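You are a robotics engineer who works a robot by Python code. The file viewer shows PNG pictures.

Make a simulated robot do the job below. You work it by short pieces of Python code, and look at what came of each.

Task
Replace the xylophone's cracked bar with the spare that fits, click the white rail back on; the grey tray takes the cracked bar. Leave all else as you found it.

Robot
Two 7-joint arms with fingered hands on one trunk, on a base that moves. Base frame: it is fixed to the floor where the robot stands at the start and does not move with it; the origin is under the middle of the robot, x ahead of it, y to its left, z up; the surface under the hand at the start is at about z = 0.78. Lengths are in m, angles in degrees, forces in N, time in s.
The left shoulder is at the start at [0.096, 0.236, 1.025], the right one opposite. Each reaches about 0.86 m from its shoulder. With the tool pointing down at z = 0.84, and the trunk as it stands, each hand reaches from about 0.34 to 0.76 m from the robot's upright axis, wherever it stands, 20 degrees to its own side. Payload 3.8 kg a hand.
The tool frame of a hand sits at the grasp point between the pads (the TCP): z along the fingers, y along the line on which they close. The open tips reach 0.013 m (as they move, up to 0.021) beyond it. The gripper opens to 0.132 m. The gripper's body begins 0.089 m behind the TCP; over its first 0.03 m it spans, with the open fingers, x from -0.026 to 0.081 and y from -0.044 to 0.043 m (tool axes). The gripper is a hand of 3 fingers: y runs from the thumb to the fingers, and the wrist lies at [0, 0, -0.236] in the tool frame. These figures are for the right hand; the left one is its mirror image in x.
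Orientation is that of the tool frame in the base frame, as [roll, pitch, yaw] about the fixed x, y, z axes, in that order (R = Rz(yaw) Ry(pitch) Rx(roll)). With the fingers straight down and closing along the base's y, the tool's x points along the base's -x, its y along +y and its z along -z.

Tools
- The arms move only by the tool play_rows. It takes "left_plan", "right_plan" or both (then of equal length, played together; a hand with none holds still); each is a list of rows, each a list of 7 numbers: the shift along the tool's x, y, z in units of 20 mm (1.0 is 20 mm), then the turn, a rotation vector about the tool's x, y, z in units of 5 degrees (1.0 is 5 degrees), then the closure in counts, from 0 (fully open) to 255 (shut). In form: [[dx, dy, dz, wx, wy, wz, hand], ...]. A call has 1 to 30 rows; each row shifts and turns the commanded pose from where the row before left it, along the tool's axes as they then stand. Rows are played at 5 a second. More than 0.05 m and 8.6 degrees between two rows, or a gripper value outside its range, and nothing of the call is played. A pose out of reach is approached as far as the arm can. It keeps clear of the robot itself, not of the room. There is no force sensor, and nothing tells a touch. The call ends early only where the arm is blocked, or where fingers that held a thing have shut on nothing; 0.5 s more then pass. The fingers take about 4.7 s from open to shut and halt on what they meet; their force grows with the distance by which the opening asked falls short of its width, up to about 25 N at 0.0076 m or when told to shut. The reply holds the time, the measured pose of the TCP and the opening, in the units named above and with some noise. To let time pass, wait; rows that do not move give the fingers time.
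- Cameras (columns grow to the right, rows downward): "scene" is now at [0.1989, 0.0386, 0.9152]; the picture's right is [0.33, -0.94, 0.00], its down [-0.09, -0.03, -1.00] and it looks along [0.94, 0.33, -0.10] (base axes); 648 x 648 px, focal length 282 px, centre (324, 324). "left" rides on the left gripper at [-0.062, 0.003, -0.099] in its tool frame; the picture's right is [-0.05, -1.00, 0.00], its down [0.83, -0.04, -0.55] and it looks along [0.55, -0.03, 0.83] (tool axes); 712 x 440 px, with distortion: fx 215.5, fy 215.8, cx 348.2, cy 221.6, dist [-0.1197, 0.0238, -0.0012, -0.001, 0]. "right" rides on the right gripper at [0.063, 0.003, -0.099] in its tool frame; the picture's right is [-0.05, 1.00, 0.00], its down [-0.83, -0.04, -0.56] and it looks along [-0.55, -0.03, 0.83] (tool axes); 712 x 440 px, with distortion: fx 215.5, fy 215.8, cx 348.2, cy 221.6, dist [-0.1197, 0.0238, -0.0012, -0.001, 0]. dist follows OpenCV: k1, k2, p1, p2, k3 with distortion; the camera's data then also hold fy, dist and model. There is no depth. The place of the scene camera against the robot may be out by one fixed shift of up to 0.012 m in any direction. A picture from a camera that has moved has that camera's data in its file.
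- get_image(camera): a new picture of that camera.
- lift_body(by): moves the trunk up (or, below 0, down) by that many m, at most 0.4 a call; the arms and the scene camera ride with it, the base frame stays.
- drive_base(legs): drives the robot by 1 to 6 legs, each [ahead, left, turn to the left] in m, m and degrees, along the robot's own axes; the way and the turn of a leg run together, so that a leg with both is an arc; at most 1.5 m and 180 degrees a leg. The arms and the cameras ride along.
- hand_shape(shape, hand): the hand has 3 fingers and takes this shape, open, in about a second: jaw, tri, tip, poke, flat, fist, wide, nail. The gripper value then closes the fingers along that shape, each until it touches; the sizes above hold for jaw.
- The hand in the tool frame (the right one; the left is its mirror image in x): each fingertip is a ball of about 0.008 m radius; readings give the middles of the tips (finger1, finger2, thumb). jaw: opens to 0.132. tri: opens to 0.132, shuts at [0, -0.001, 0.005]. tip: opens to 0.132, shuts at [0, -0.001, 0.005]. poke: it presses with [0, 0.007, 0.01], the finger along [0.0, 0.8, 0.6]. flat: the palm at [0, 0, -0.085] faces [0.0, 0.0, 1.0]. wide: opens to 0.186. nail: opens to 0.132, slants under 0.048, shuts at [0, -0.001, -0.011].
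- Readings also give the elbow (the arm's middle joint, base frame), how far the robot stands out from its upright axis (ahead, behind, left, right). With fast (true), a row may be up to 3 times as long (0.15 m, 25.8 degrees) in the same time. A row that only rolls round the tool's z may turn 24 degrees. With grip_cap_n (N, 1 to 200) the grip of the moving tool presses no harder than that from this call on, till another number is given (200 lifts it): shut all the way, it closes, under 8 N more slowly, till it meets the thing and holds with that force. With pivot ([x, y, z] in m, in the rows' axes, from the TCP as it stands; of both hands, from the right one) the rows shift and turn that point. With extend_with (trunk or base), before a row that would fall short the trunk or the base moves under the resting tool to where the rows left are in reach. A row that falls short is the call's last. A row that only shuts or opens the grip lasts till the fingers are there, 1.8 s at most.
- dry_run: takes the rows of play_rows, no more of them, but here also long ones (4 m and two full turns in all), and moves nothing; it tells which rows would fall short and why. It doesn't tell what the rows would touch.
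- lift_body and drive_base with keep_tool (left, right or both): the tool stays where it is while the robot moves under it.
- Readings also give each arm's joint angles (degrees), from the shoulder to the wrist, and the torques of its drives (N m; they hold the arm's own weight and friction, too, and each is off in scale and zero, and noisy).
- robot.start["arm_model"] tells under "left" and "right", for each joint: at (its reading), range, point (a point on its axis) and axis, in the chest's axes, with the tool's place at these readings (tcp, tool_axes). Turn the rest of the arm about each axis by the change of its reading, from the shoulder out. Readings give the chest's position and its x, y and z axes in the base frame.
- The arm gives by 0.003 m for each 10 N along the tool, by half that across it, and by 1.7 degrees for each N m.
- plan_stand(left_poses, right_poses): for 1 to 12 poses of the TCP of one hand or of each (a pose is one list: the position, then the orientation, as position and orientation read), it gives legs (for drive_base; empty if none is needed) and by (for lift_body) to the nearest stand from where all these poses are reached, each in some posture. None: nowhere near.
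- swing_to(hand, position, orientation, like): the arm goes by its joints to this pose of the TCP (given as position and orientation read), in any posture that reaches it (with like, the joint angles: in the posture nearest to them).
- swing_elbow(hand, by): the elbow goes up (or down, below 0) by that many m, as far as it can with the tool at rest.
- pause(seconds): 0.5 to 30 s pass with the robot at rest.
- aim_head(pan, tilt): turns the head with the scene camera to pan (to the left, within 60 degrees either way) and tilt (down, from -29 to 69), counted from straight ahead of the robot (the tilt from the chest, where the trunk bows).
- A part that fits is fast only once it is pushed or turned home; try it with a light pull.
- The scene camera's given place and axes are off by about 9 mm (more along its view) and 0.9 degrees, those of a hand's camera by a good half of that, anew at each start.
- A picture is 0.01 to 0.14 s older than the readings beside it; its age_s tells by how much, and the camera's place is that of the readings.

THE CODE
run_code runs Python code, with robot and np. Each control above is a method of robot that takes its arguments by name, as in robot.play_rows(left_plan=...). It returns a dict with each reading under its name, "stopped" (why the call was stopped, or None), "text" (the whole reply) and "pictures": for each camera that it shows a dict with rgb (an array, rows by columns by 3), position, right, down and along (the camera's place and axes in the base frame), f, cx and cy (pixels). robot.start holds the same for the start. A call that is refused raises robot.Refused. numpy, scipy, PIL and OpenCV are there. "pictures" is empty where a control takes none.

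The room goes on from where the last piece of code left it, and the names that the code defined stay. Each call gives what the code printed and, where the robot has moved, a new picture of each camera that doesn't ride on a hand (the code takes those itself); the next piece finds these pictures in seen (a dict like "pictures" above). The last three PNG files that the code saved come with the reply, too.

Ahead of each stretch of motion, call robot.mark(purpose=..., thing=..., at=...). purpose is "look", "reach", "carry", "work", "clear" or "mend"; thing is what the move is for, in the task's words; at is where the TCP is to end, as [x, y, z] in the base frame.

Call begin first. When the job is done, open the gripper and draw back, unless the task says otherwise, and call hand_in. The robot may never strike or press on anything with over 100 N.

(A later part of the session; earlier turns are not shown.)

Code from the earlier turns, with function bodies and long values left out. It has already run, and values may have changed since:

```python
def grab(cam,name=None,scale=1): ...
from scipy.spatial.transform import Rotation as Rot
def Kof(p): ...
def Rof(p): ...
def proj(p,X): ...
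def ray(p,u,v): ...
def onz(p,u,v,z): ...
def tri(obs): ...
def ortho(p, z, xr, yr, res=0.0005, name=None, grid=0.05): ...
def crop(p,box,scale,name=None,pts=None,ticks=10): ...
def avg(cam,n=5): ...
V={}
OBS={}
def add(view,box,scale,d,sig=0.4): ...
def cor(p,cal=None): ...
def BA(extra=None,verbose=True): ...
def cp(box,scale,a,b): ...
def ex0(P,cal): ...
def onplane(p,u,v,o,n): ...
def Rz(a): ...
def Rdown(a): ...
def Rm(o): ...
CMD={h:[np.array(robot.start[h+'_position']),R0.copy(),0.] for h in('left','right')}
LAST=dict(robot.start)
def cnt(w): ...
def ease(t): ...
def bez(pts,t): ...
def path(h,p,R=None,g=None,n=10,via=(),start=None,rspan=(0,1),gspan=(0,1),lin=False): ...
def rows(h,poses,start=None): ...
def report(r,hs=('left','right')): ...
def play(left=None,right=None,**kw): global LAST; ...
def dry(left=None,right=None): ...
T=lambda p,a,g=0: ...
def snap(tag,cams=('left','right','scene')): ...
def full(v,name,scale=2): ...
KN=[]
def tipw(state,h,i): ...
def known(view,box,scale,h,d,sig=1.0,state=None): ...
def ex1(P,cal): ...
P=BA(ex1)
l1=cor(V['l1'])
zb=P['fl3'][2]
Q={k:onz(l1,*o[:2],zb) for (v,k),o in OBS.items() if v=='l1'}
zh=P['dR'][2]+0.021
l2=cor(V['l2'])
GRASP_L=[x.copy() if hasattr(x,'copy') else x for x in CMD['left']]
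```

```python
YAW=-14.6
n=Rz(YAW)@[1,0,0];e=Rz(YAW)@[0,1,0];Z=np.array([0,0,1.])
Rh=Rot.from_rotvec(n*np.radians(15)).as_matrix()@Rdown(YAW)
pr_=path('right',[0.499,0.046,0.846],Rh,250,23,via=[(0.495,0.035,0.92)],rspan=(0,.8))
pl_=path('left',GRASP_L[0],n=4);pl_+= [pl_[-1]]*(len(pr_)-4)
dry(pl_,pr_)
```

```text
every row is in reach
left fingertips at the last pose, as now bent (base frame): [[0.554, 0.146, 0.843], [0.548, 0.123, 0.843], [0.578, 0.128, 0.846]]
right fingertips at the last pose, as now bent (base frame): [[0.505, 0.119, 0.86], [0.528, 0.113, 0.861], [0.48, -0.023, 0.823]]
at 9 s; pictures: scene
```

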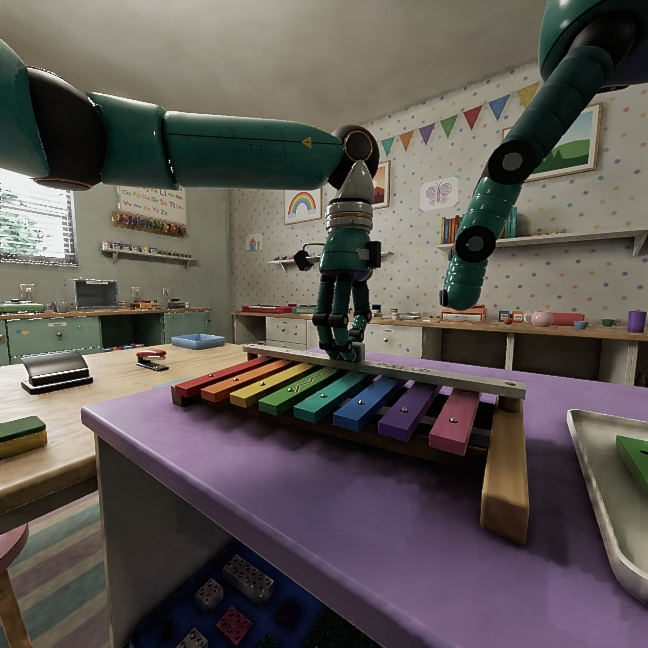

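```python
robot.mark(purpose='reach',thing='xylophone (hold it down)',at=[0.499,0.046,0.83])
pr_=path('right',[0.499,0.046,0.846],Rh,250,23,via=[(0.48,0.0,0.925)],rspan=(0,.8))
r=play(pl_,pr_)
snap('5')
full('r5','a');full('l5','b');crop(V['s5'],(160,300,540,560),4,'c',ticks=20)
```

```text
t 14.1 stopped None chest [0.0515, -0.0008, 1.0266] base [0.0022, -0.0023, -0.3]
left [0.5653 0.1303 0.8491] [179.8, 0.0, -104.5] err mm [-0.4  0.1 -0.1] deg [0.05 0.19 0.  ] w 0.0099
   tips [[-0.0122, 0.0143, 0.0057], [0.0119, 0.0146, 0.0056], [0.0008, -0.0123, 0.0041]] 
   q [118.2, 57.1, -74.2, 89.7, -83.3, 92.2, 44.9] tau [18.15, 6.2, 9.29, -0.96, -0.09, 0.16, -0.18] elbow [0.3898, 0.3708, 1.0686]
right [0.4993 0.0462 0.8487] [164.9, 0.2, 165.4] err mm [0.3 0.2 2.7] deg [ 0.05 -0.22  0.  ] w 0.0033
   tips [[0.0111, 0.008, 0.0045], [-0.012, 0.0077, 0.0062], [0.0, -0.0092, 0.0025]] 
   q [111.9, 41.1, -61.9, 99.6, 86.8, -85.9, 7.0] tau [16.64, 3.7, 4.41, -0.95, -0.14, 0.17, 0.14] elbow [0.4164, -0.2957, 1.0179]
at 14 s; pictures: scene, a.png, b.png, c.png
```

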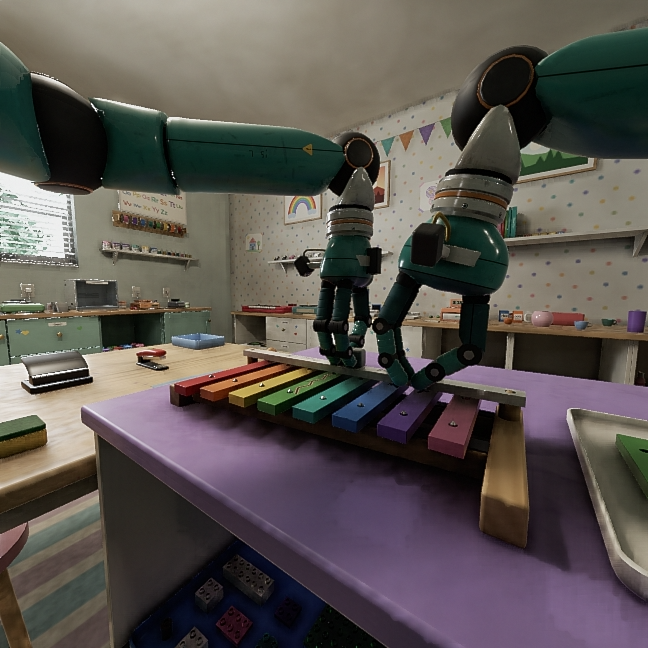

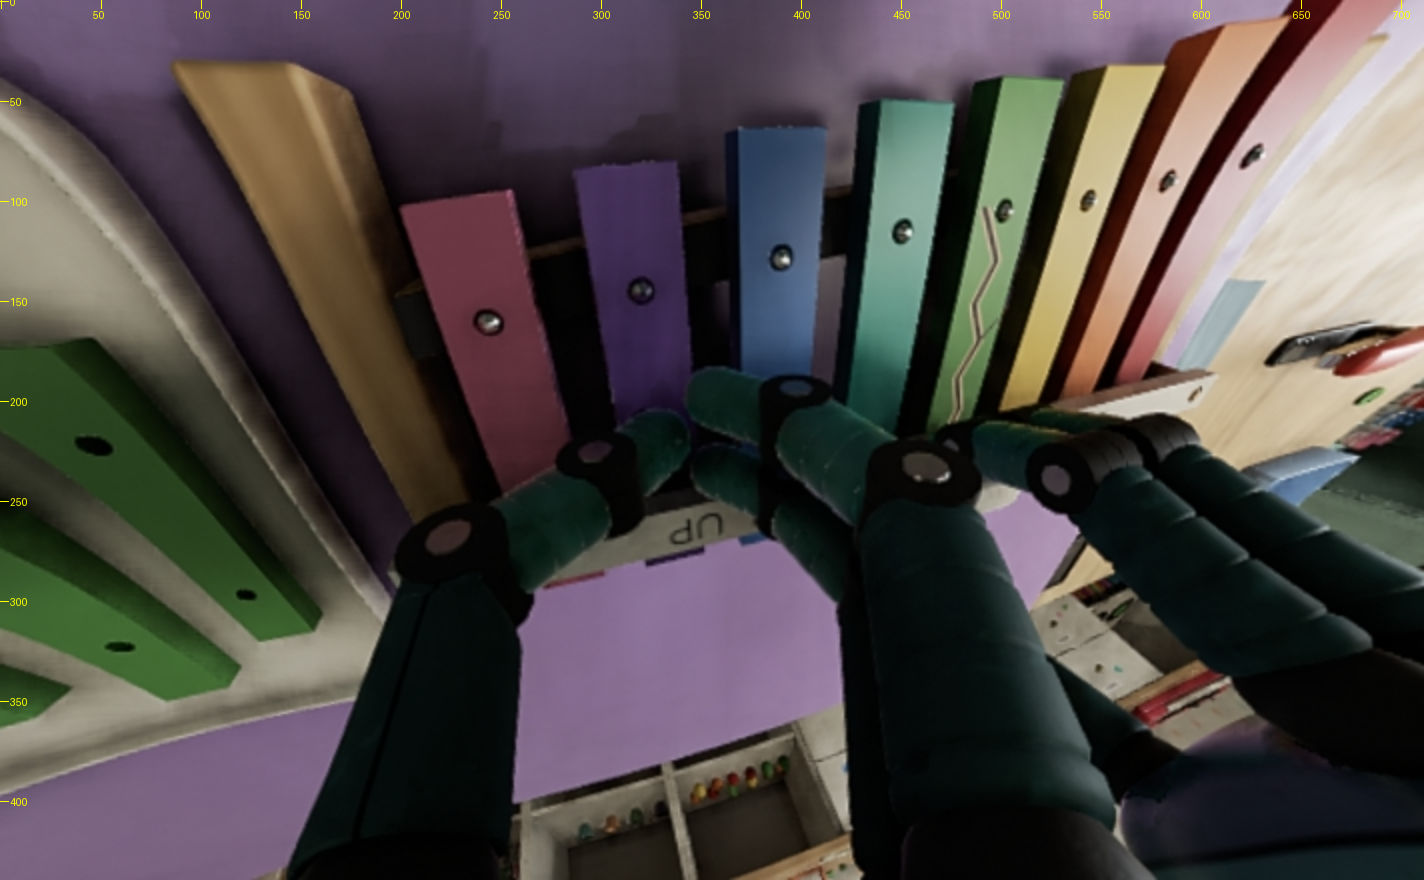

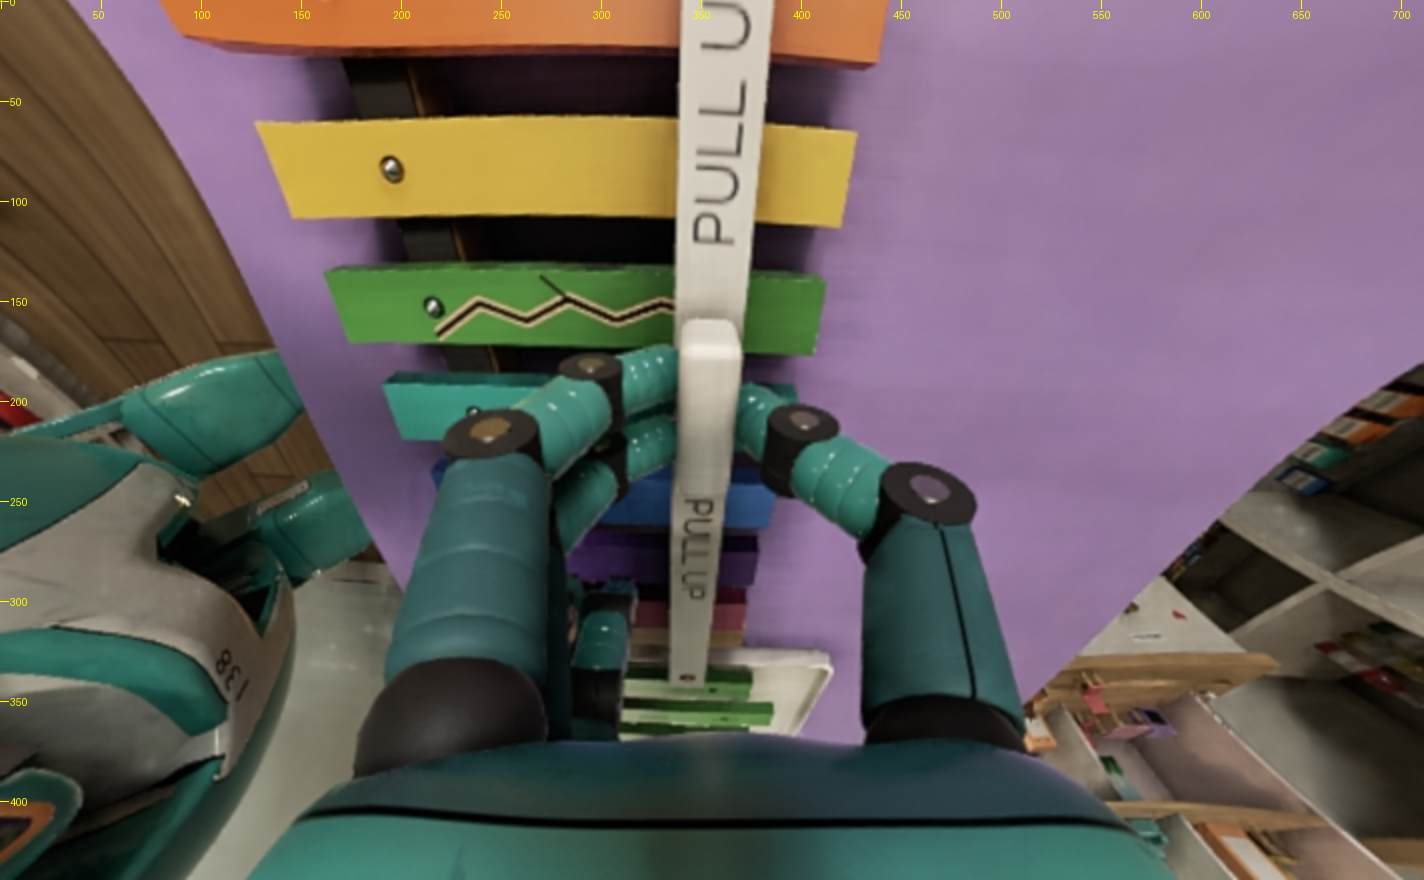

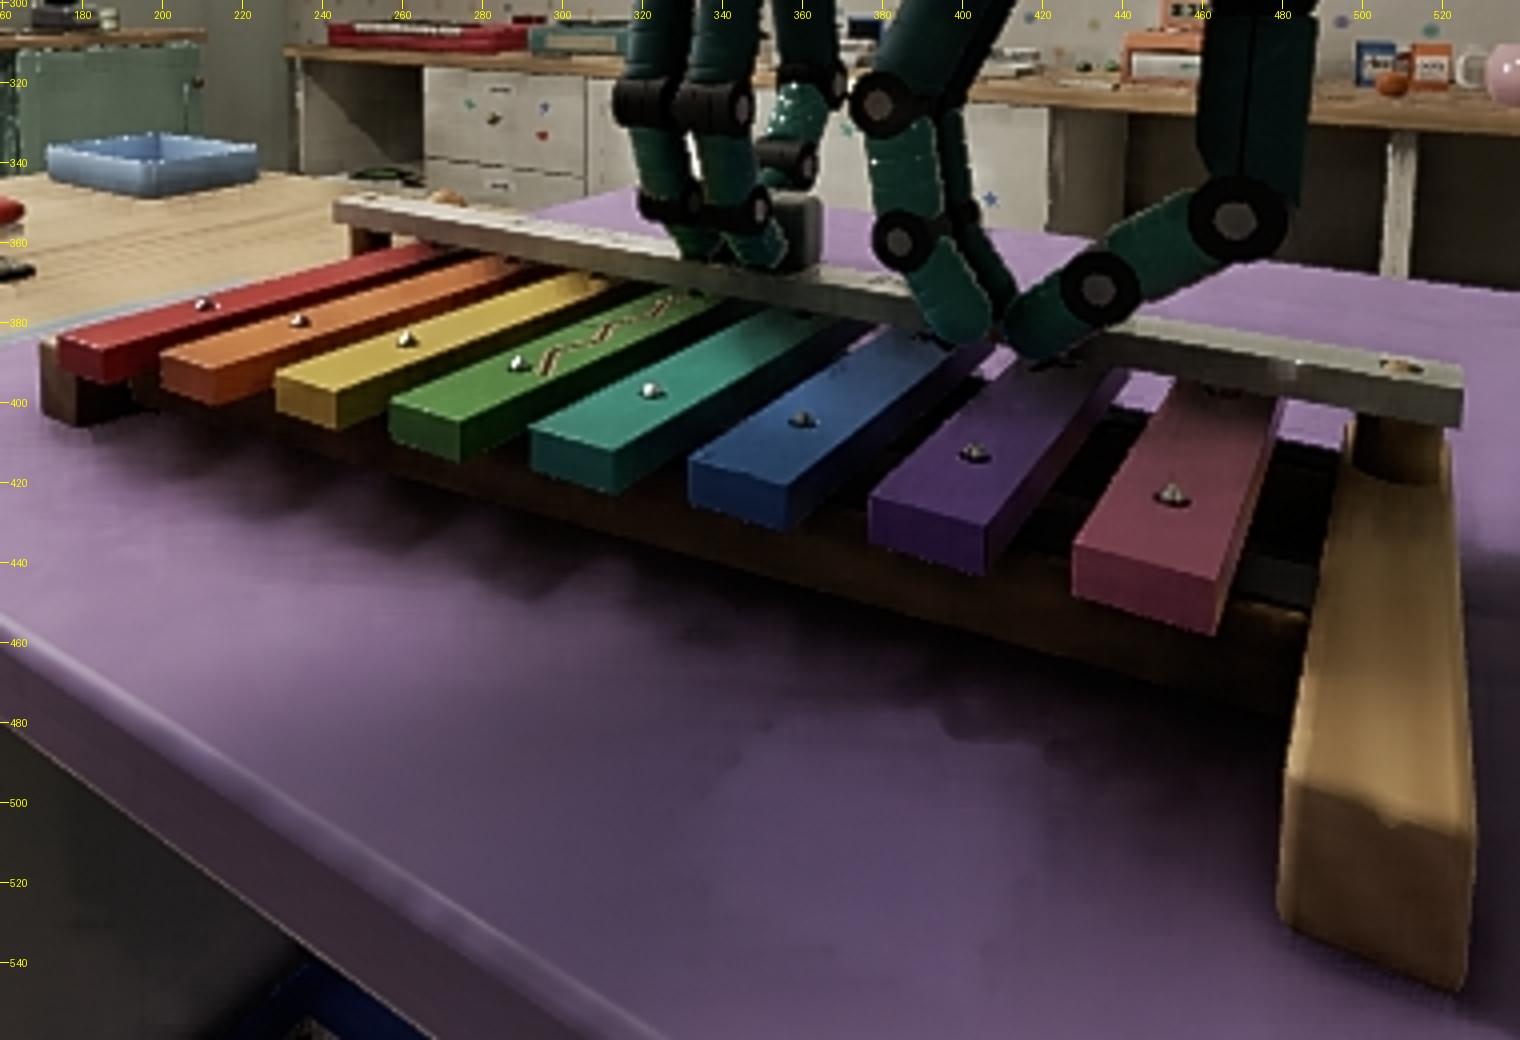

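```python
MOUNT={}
for c,tags in (('left','12345'),('right','12345')):
    ts=[];Rs=[]
    for t in tags:
        p=V[c[0]+t];st=p['state'];R=Rm(st[c+'_orientation'])
        ts.append(R.T@(p['position']-np.array(st[c+'_position'])));Rs.append(R.T@Rof(p).T)
    print(c,np.array(ts))
    MOUNT[c]=(np.mean(ts,0),Rot.from_matrix(Rs).mean().as_matrix())
for t in '012345':print(V['s'+t]['position'],V['s'+t]['along'])
print([robot.get_image(camera='right')['pictures']['right']['position'] for _ in range(3)])
r5=cor(V['r5']);s5=cor(V['s5'])
pts=list(P.values())
crop(V['r5'],(180,30,490,240),5,'a',pts=proj(r5,pts+[tipw(LAST,'right',i) for i in range(3)]))
crop(V['r5'],(460,0,712,230),5,'b',pts=proj(r5,pts))
crop(V['s5'],(160,300,540,560),4,'c',ticks=20,pts=proj(s5,pts+[tipw(LAST,'right',i) for i in range(3)]))
```

```text
left [[-0.0609  0.0019 -0.1001]
 [-0.0629  0.002  -0.0973]
 [-0.0612  0.0026 -0.0984]
 [-0.0646  0.0016 -0.0991]
 [-0.0629  0.0022 -0.0976]]
right [[ 0.0631  0.0019 -0.0988]
 [ 0.0632  0.002  -0.0988]
 [ 0.0632  0.002  -0.0988]
 [ 0.0632  0.002  -0.0989]
 [ 0.0626  0.0014 -0.0977]]
[0.1989 0.0386 0.9152] [ 0.9392  0.3294 -0.0969]
[0.1989 0.0386 0.9155] [ 0.9392  0.3294 -0.0969]
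[0.199  0.0386 0.9162] [ 0.9392  0.3294 -0.0969]
[0.1988 0.0386 0.9163] [ 0.9392  0.3294 -0.0967]
[0.1992 0.0387 0.9162] [ 0.9392  0.3294 -0.0971]
[0.1991 0.0386 0.9149] [ 0.9392  0.3294 -0.0971]
[array([0.4323, 0.0387, 0.9432]), array([0.4323, 0.0387, 0.9432]), array([0.4323, 0.0387, 0.9432])]
at 14 s; pictures: a.png, b.png, c.png
```

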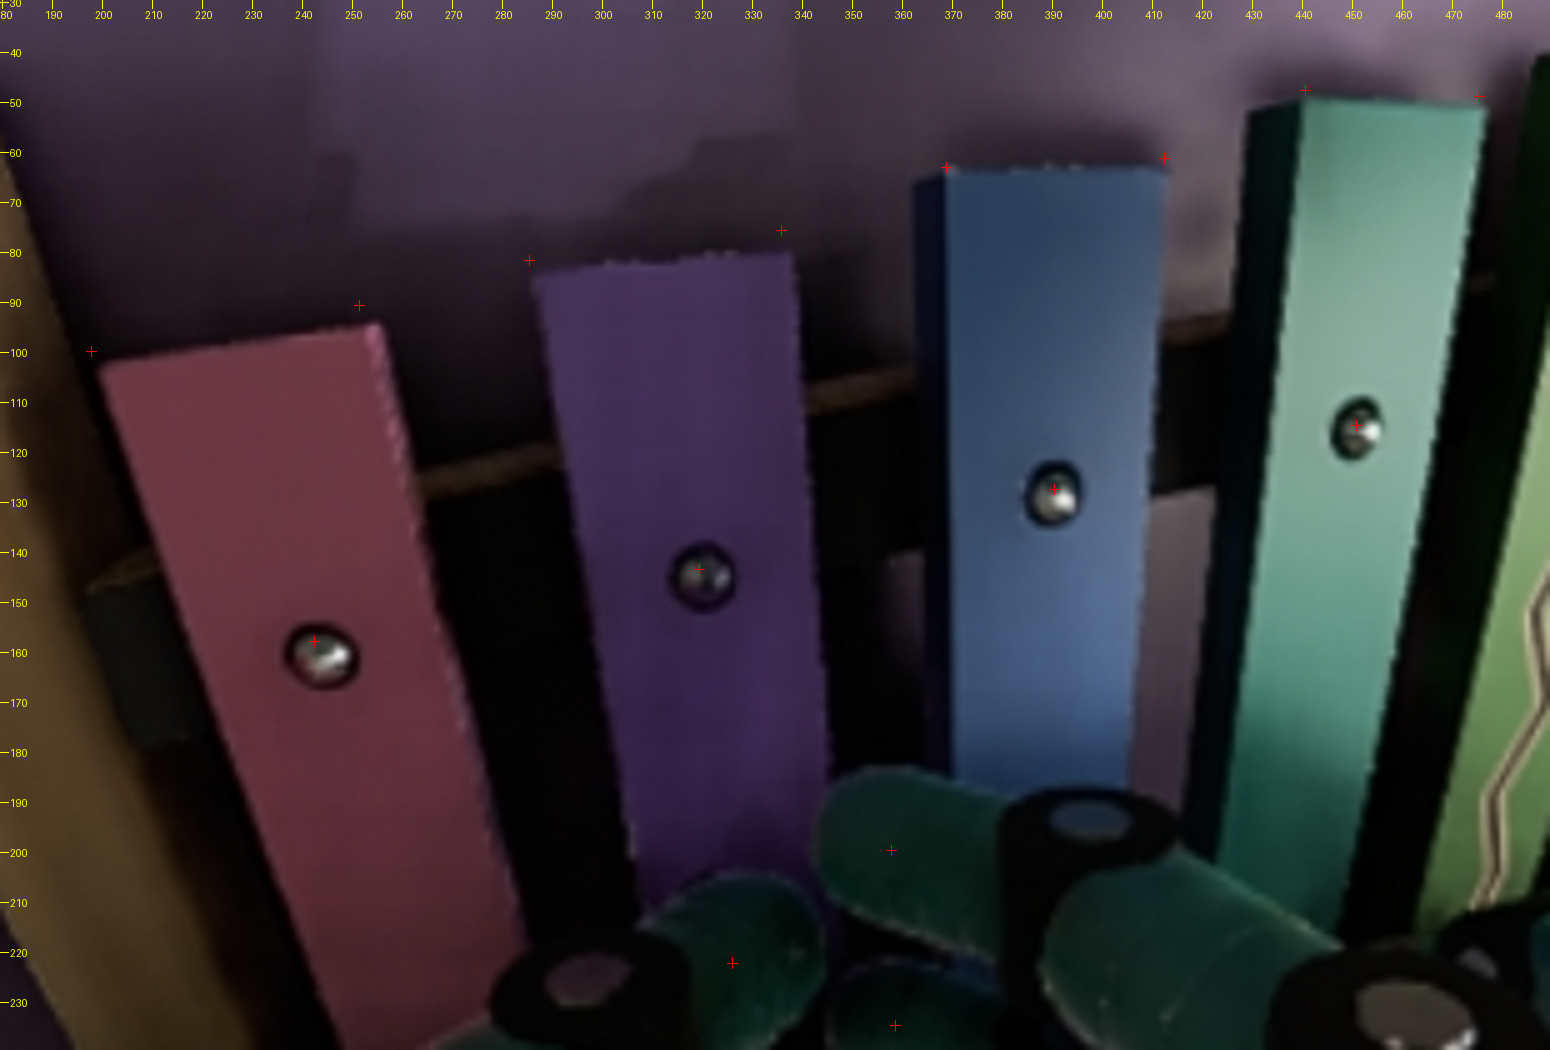

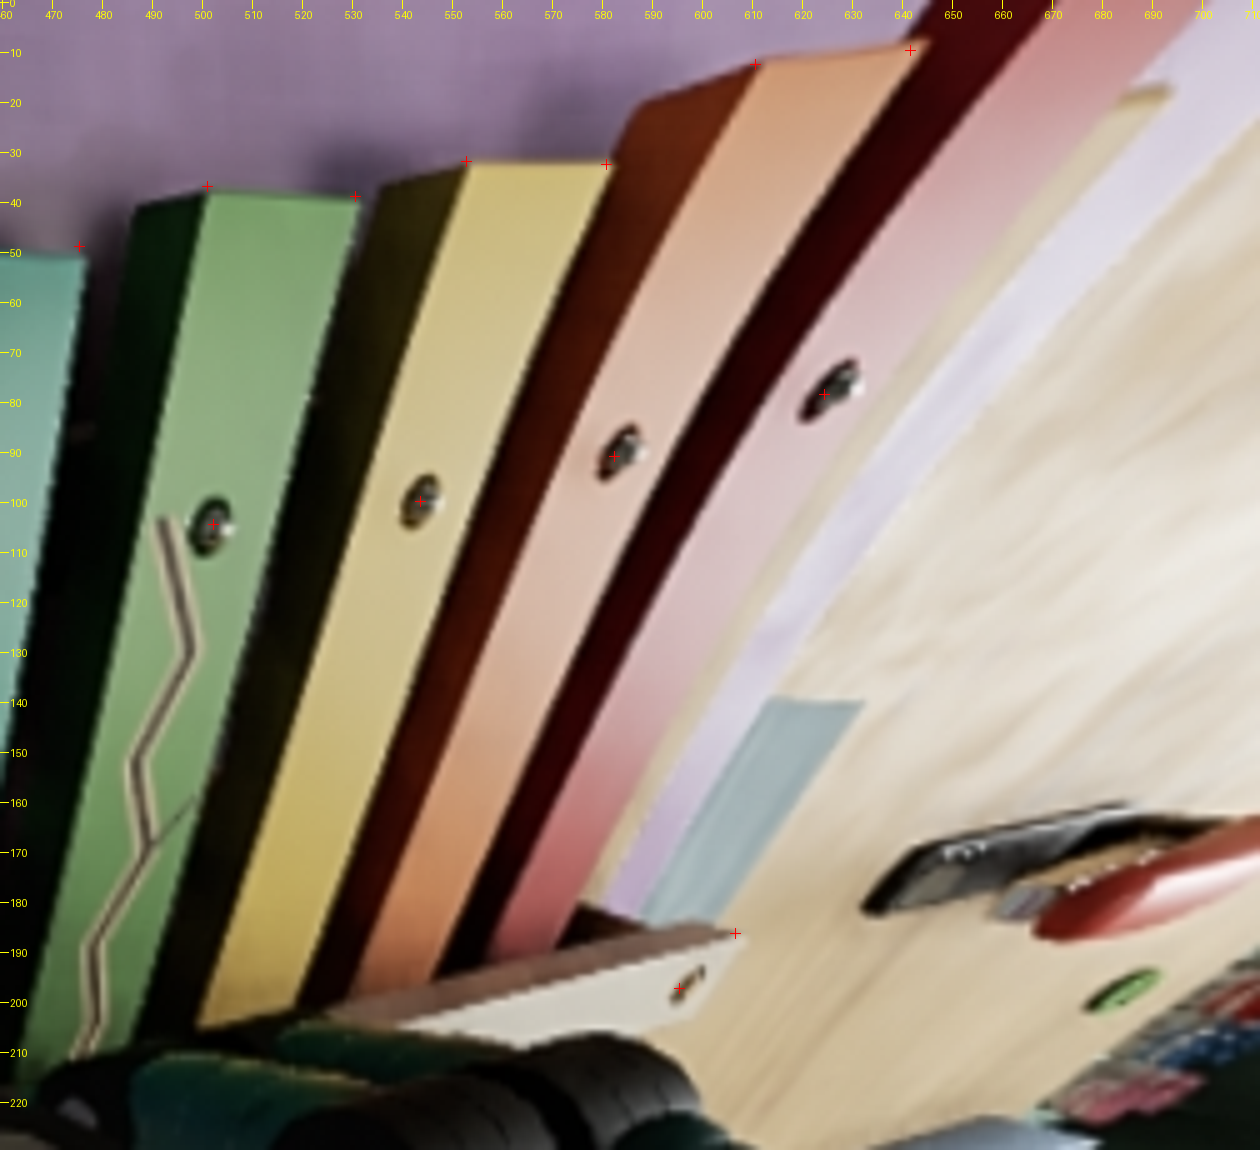

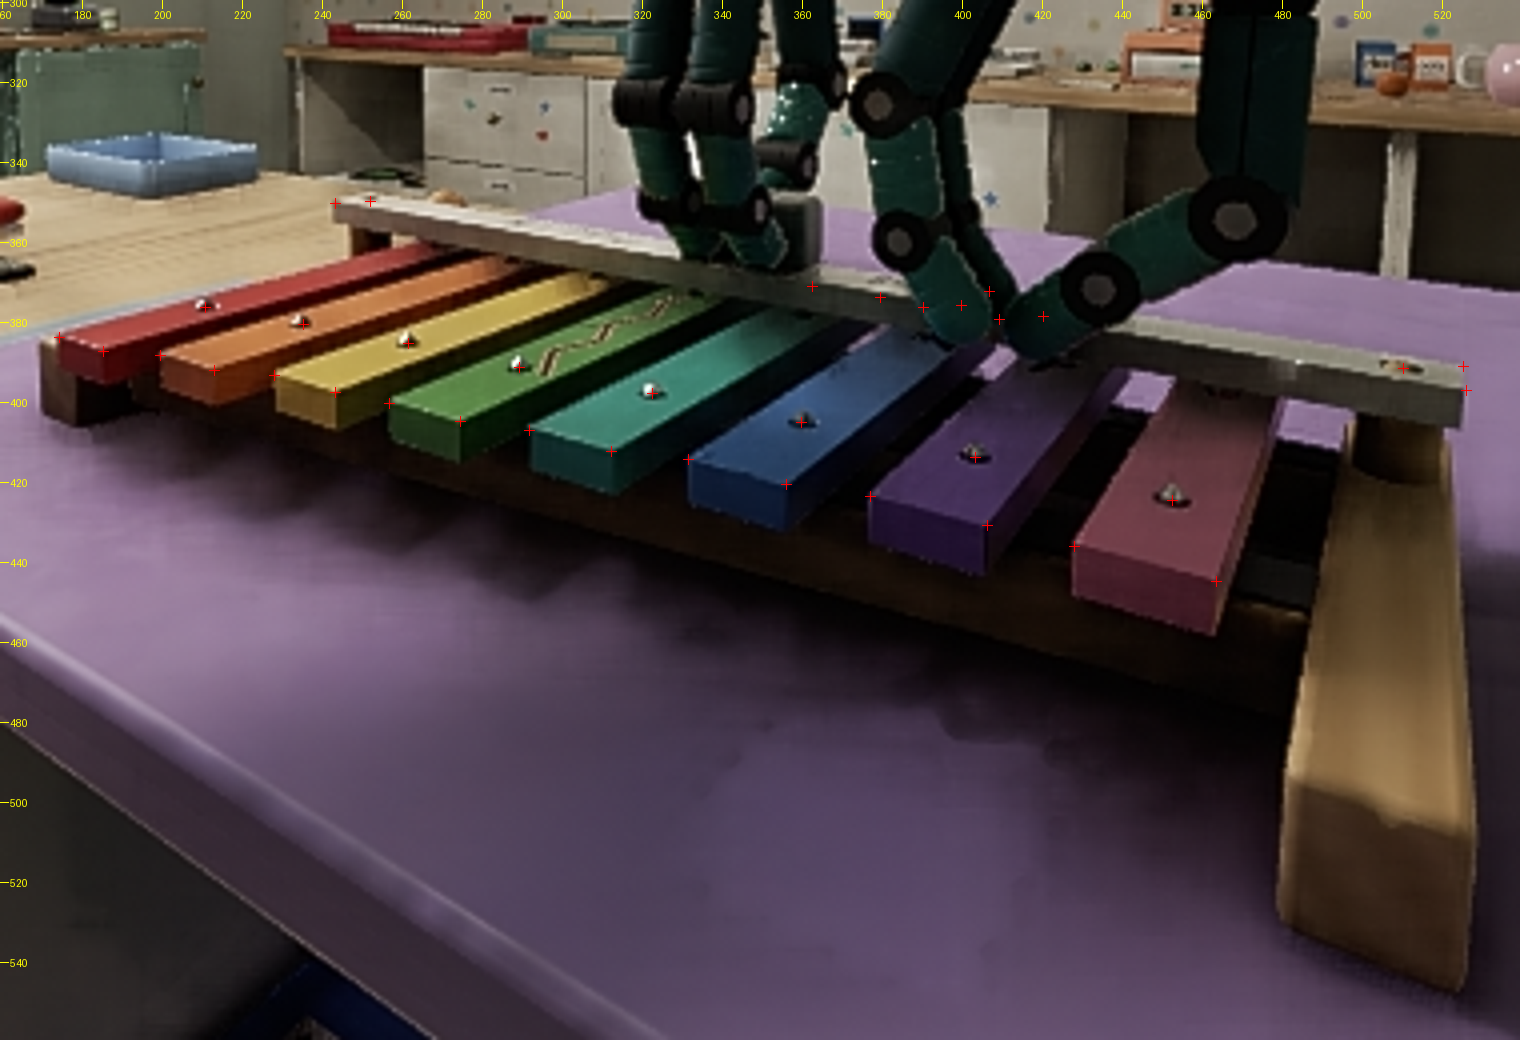

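```python
add('r5',(180,30),5,{'h7':(322,656),'h6':(702,577),'h5':(1053,494),'h4':(1356,428),'fr7':(98,369),'fl7':(382,322),'fr6':(533,273),'fl6':(794,251),'fr5':(946,171),'fl5':(1168,166),'fr4':(1303,98),'fl4':(1488,105)},0.6)
add('r5',(460,0),5,{'h3':(210,527),'h2':(420,501),'h1':(619,453),'h0':(829,390),'fr3':(206,192),'fl3':(363,199),'fr2':(467,162),'fl2':(615,163),'fr1':(761,61),'fl1':(932,38),'dL':(688,985),'rfL':(747,938)},0.6)
add('r5',(0,0),2,{'Sf':(94,446),'Sb':(246,595),'Lb':(120,647)},0.6)
robot.mark(purpose='work',thing='xylophone (hold it down)',at=[0.499,0.046,0.83])
r=play(right=path('right',[0.499,0.046,0.8245],n=5))
snap('6')
robot.mark(purpose='work',thing='white rail',at=[0.565,0.130,0.885])
r=play(left=path('left',CMD['left'][0]+[0,0,0.010],n=5,lin=True));report(r,['right'])
snap('7')
full('l7','a');crop(V['s7'],(160,300,540,560),4,'c',ticks=20);crop(V['s6'],(160,300,540,560),4,'b',ticks=20)
```

```text
t 15.6 stopped None chest [0.0498, -0.0008, 1.0281] base [0.0022, -0.0023, -0.3]
right [0.4995 0.0446 0.8327] [164.8, 0.3, 165.5] err mm [ 0.5 -1.4  8.2] deg [ 0.12 -0.34  0.1 ] w 0.0033
   tips [[0.0123, 0.0088, 0.0052], [-0.0111, 0.0093, 0.0051], [-0.0002, -0.0076, 0.002]] 
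   q [111.0, 41.4, -63.6, 100.0, 85.9, -84.0, 6.8] tau [11.9, 1.06, 0.9, -0.81, -0.15, 0.51, 0.2] elbow [0.4156, -0.302, 1.0154]
t 16.9 stopped None chest [0.0495, -0.0007, 1.0281] base [0.0022, -0.0023, -0.3]
left [0.5645 0.1306 0.8611] [-180.0, -0.1, -104.6] err mm [-1.2  0.4  1.9] deg [-0.1   0.03 -0.1 ] w 0.0098
   tips [[-0.0116, 0.0132, 0.0059], [0.0119, 0.0137, 0.0064], [0.0008, -0.0123, 0.0041]] 
   q [119.1, 57.2, -73.7, 89.5, -82.7, 93.2, 44.9] tau [16.51, 4.79, 8.03, -0.58, 0.04, 0.21, -0.15] elbow [0.387, 0.3729, 1.0733]
t 16.9 stopped None chest [0.0495, -0.0007, 1.0281] base [0.0022, -0.0023, -0.3]
right [0.4993 0.046  0.8349] [164.6, 0.3, 165.3] err mm [ 0.3  0.  10.4] deg [ 0.31 -0.39 -0.1 ] w 0.0012
   tips [[0.0123, 0.0088, 0.0052], [-0.0111, 0.0093, 0.0051], [0.0004, -0.0091, 0.0047]] 
   q [111.2, 41.3, -63.4, 99.9, 85.9, -84.0, 6.9] tau [9.83, 1.37, -0.29, -0.83, 0.32, -0.22, 0.13] elbow [0.4134, -0.3024, 1.0185]
at 17 s; pictures: scene, a.png, c.png, b.png
```

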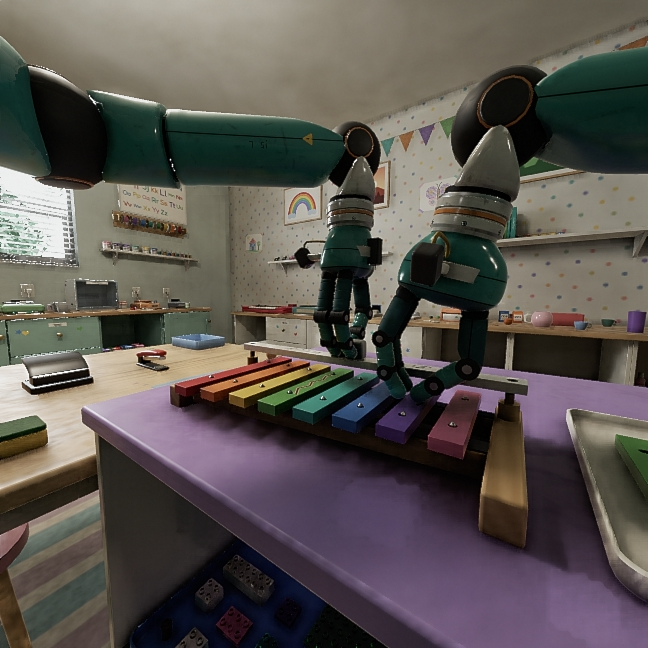

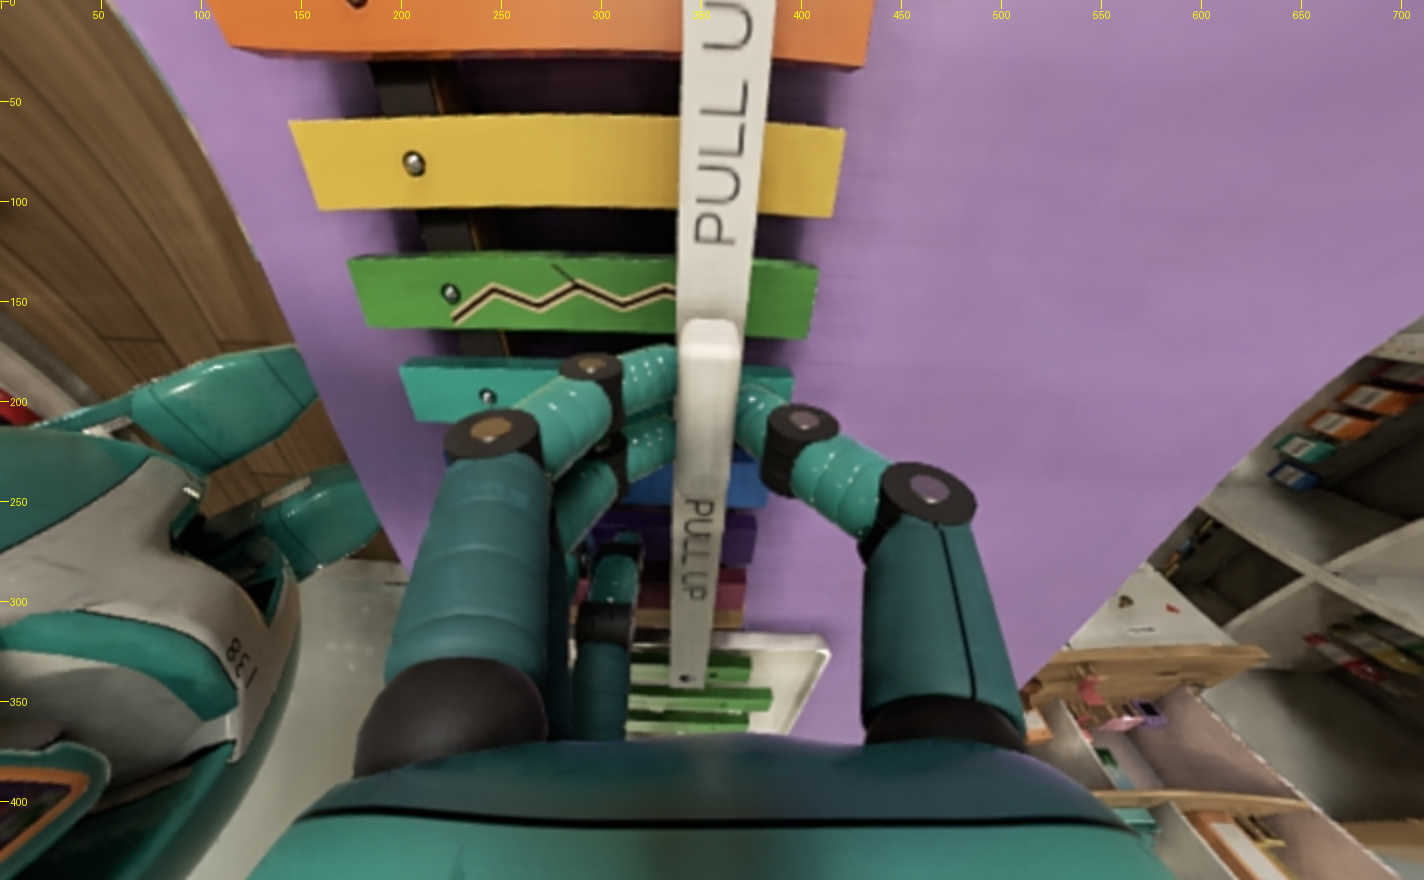

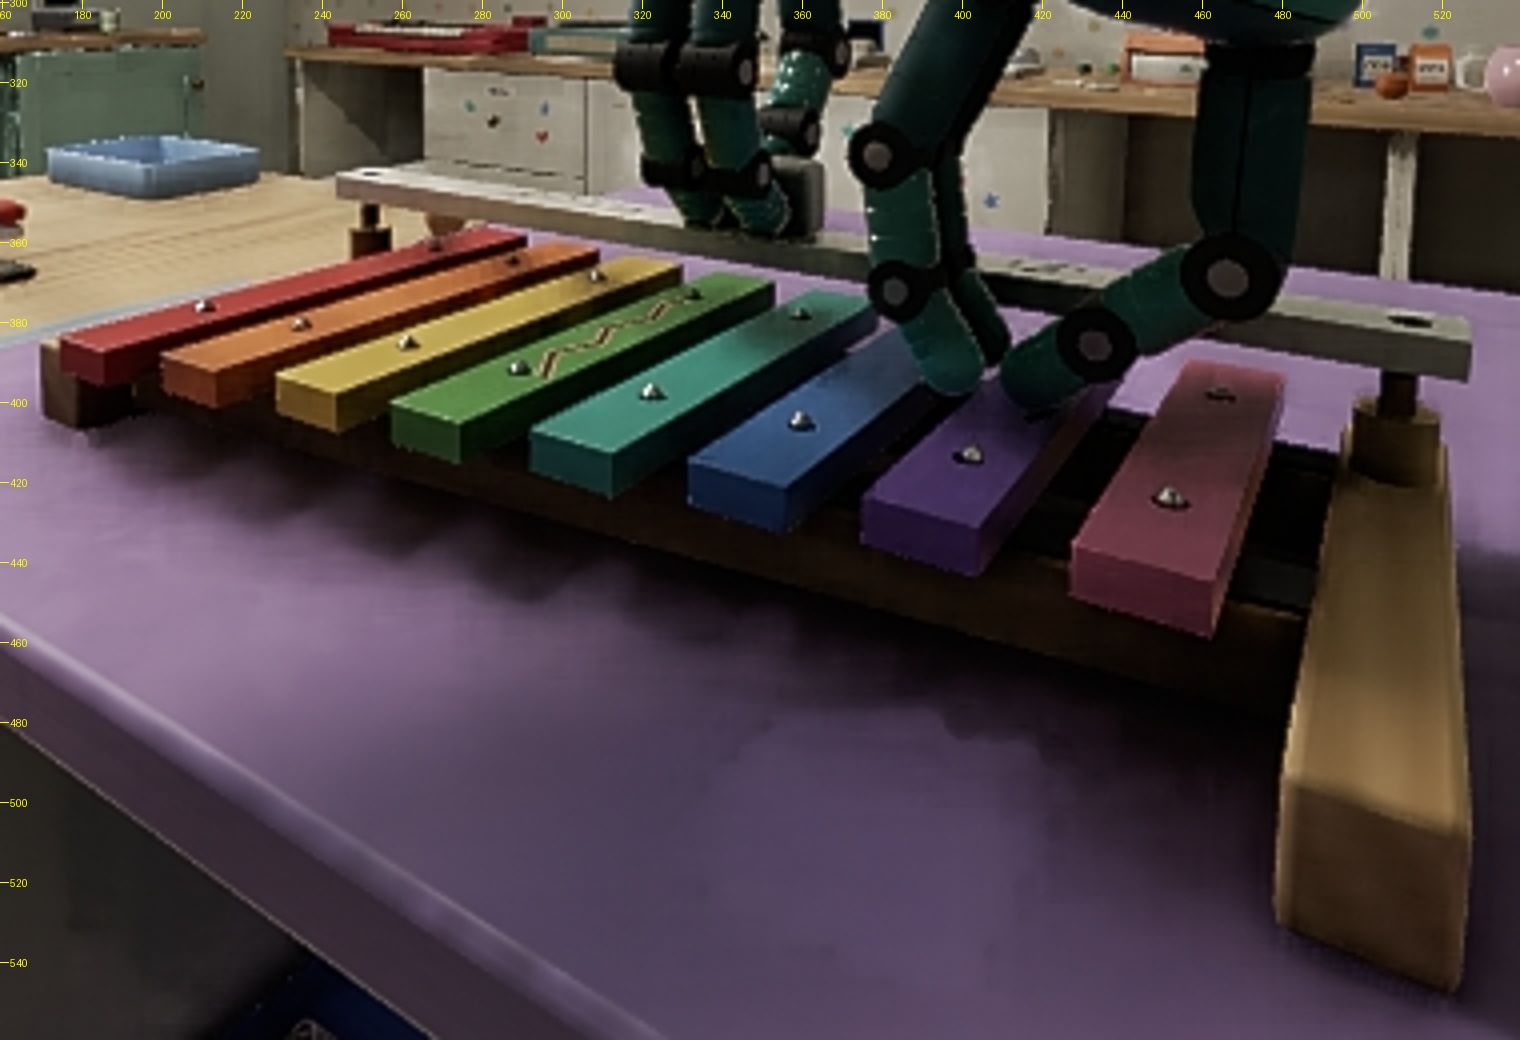

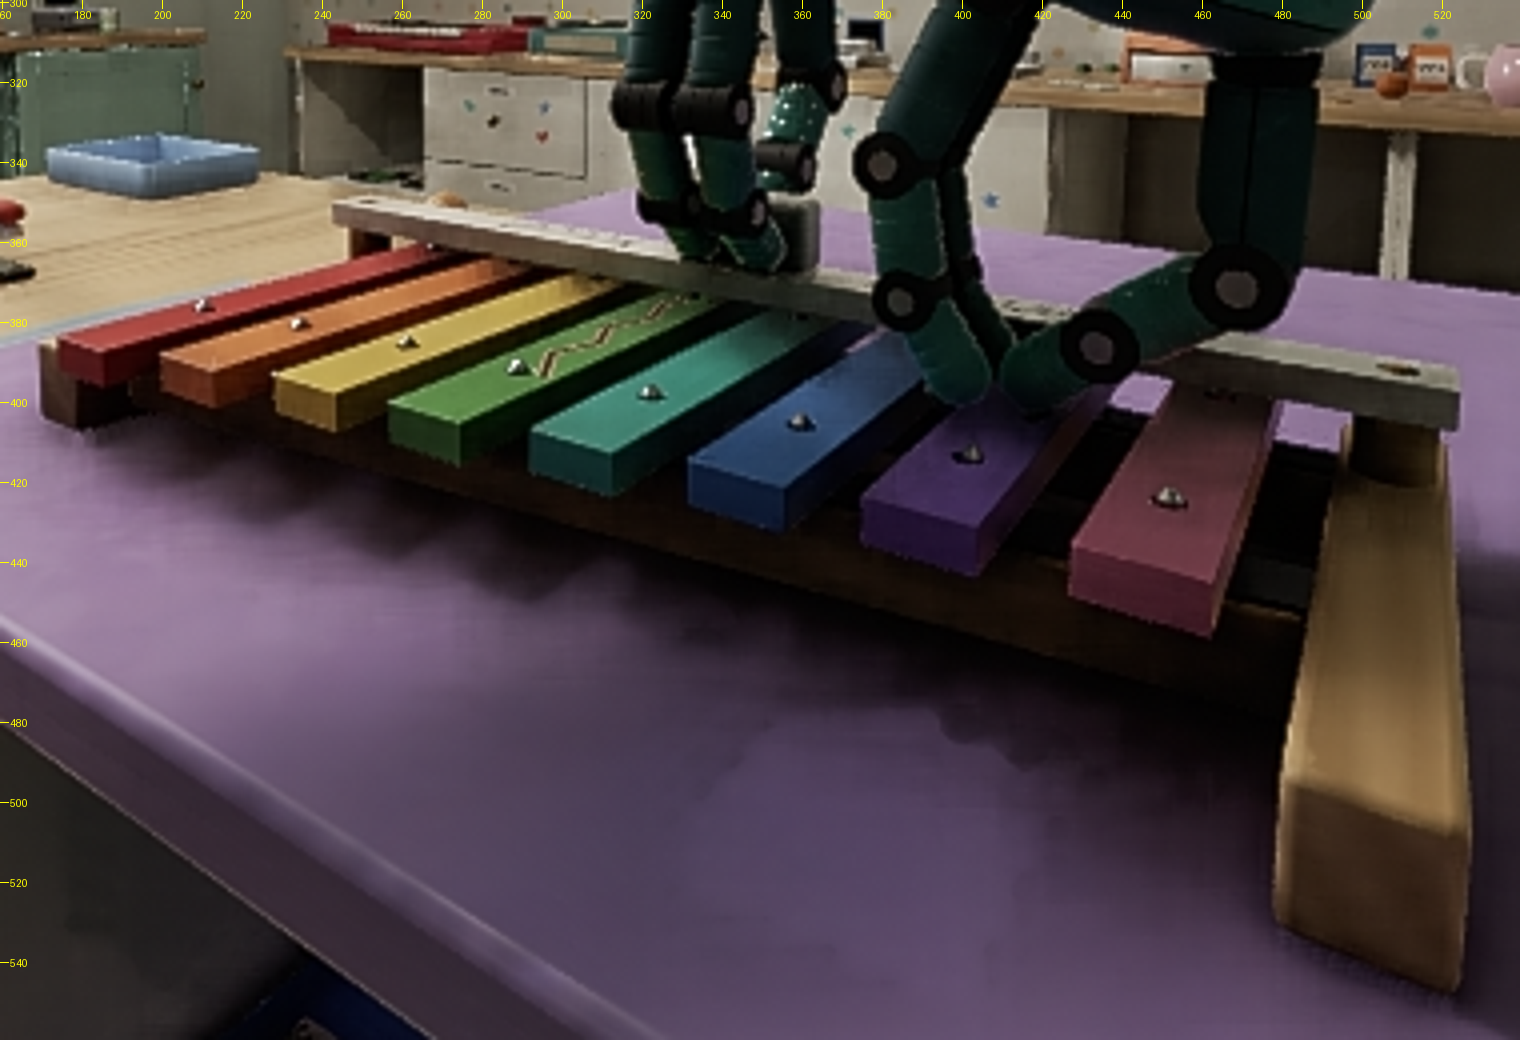

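```python
FREE_L=[CMD['left'][0].copy(),CMD['left'][1].copy(),255]
p0=CMD['left'][0]
PARK=np.array([0.565,0.13,0.90])+0.29*e+0.03*n
pl_=path('left',PARK,n=15,via=[p0+0.045*Z+0.005*n,p0+0.045*Z+0.04*n])
q0=CMD['right'][0];hov=np.array([0.5265,0.163,0.850])
pr_=[list(CMD['right'])]*5+path('right',hov,Rdown(YAW),cnt(.027),14,via=[q0+0.05*Z,hov+0.025*Z],rspan=(.15,.9),gspan=(.3,.7))
pl_+=[pl_[-1]]*(len(pr_)-len(pl_))
t=robot.dry_run(left_plan=rows('left',pl_),right_plan=rows('right',pr_))['text'];print(t)
if t.startswith('every'):
    robot.mark(purpose='reach',thing='cracked bar (white rail held aside)',at=[0.5265,0.163,0.825])
    r=play(pl_,pr_)
    snap('8')
    full('r8','a');full('l8','b');crop(V['s8'],(160,300,540,560),4,'c',ticks=20)
```

```text
every row is in reach
left fingertips at the last pose, as now bent (base frame): [[0.657, 0.419, 0.894], [0.65, 0.396, 0.894], [0.679, 0.4, 0.896]]
right fingertips at the last pose, as now bent (base frame): [[0.516, 0.175, 0.845], [0.539, 0.169, 0.845], [0.523, 0.154, 0.846]]
t 21.0 stopped None chest [0.0507, -0.0006, 1.0279] base [0.0022, -0.0023, -0.3]
left [0.6657 0.4049 0.9012] [179.9, -0.1, -104.6] err mm [-1.4  1.8  1.2] deg [-0.07  0.12 -0.1 ] w 0.0098
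   tips [[-0.0116, 0.0132, 0.0059], [0.0124, 0.0135, 0.0057], [0.0008, -0.0123, 0.0041]] 
   q [119.5, 63.2, -73.3, 40.4, -87.7, 99.8, -9.9] tau [16.45, 6.22, 5.6, -0.09, -0.01, 0.12, -0.17] elbow [0.3719, 0.3995, 1.0863]
right [0.5245 0.1636 0.8511] [-179.9, 0.1, 165.6] err mm [-2.   0.6  1.1] deg [-0.12 -0.07  0.2 ] w 0.0264
   tips [[0.0126, 0.021, 0.0054], [-0.0121, 0.0215, 0.0051], [0.0001, -0.0219, 0.0032]] 
   q [127.0, 8.6, -68.7, 50.7, 88.2, -96.4, -6.1] tau [17.89, 5.31, 2.86, -0.74, -0.18, 0.04, 0.17] elbow [0.3922, -0.1023, 1.051]
at 21 s; pictures: scene, a.png, b.png, c.png
```

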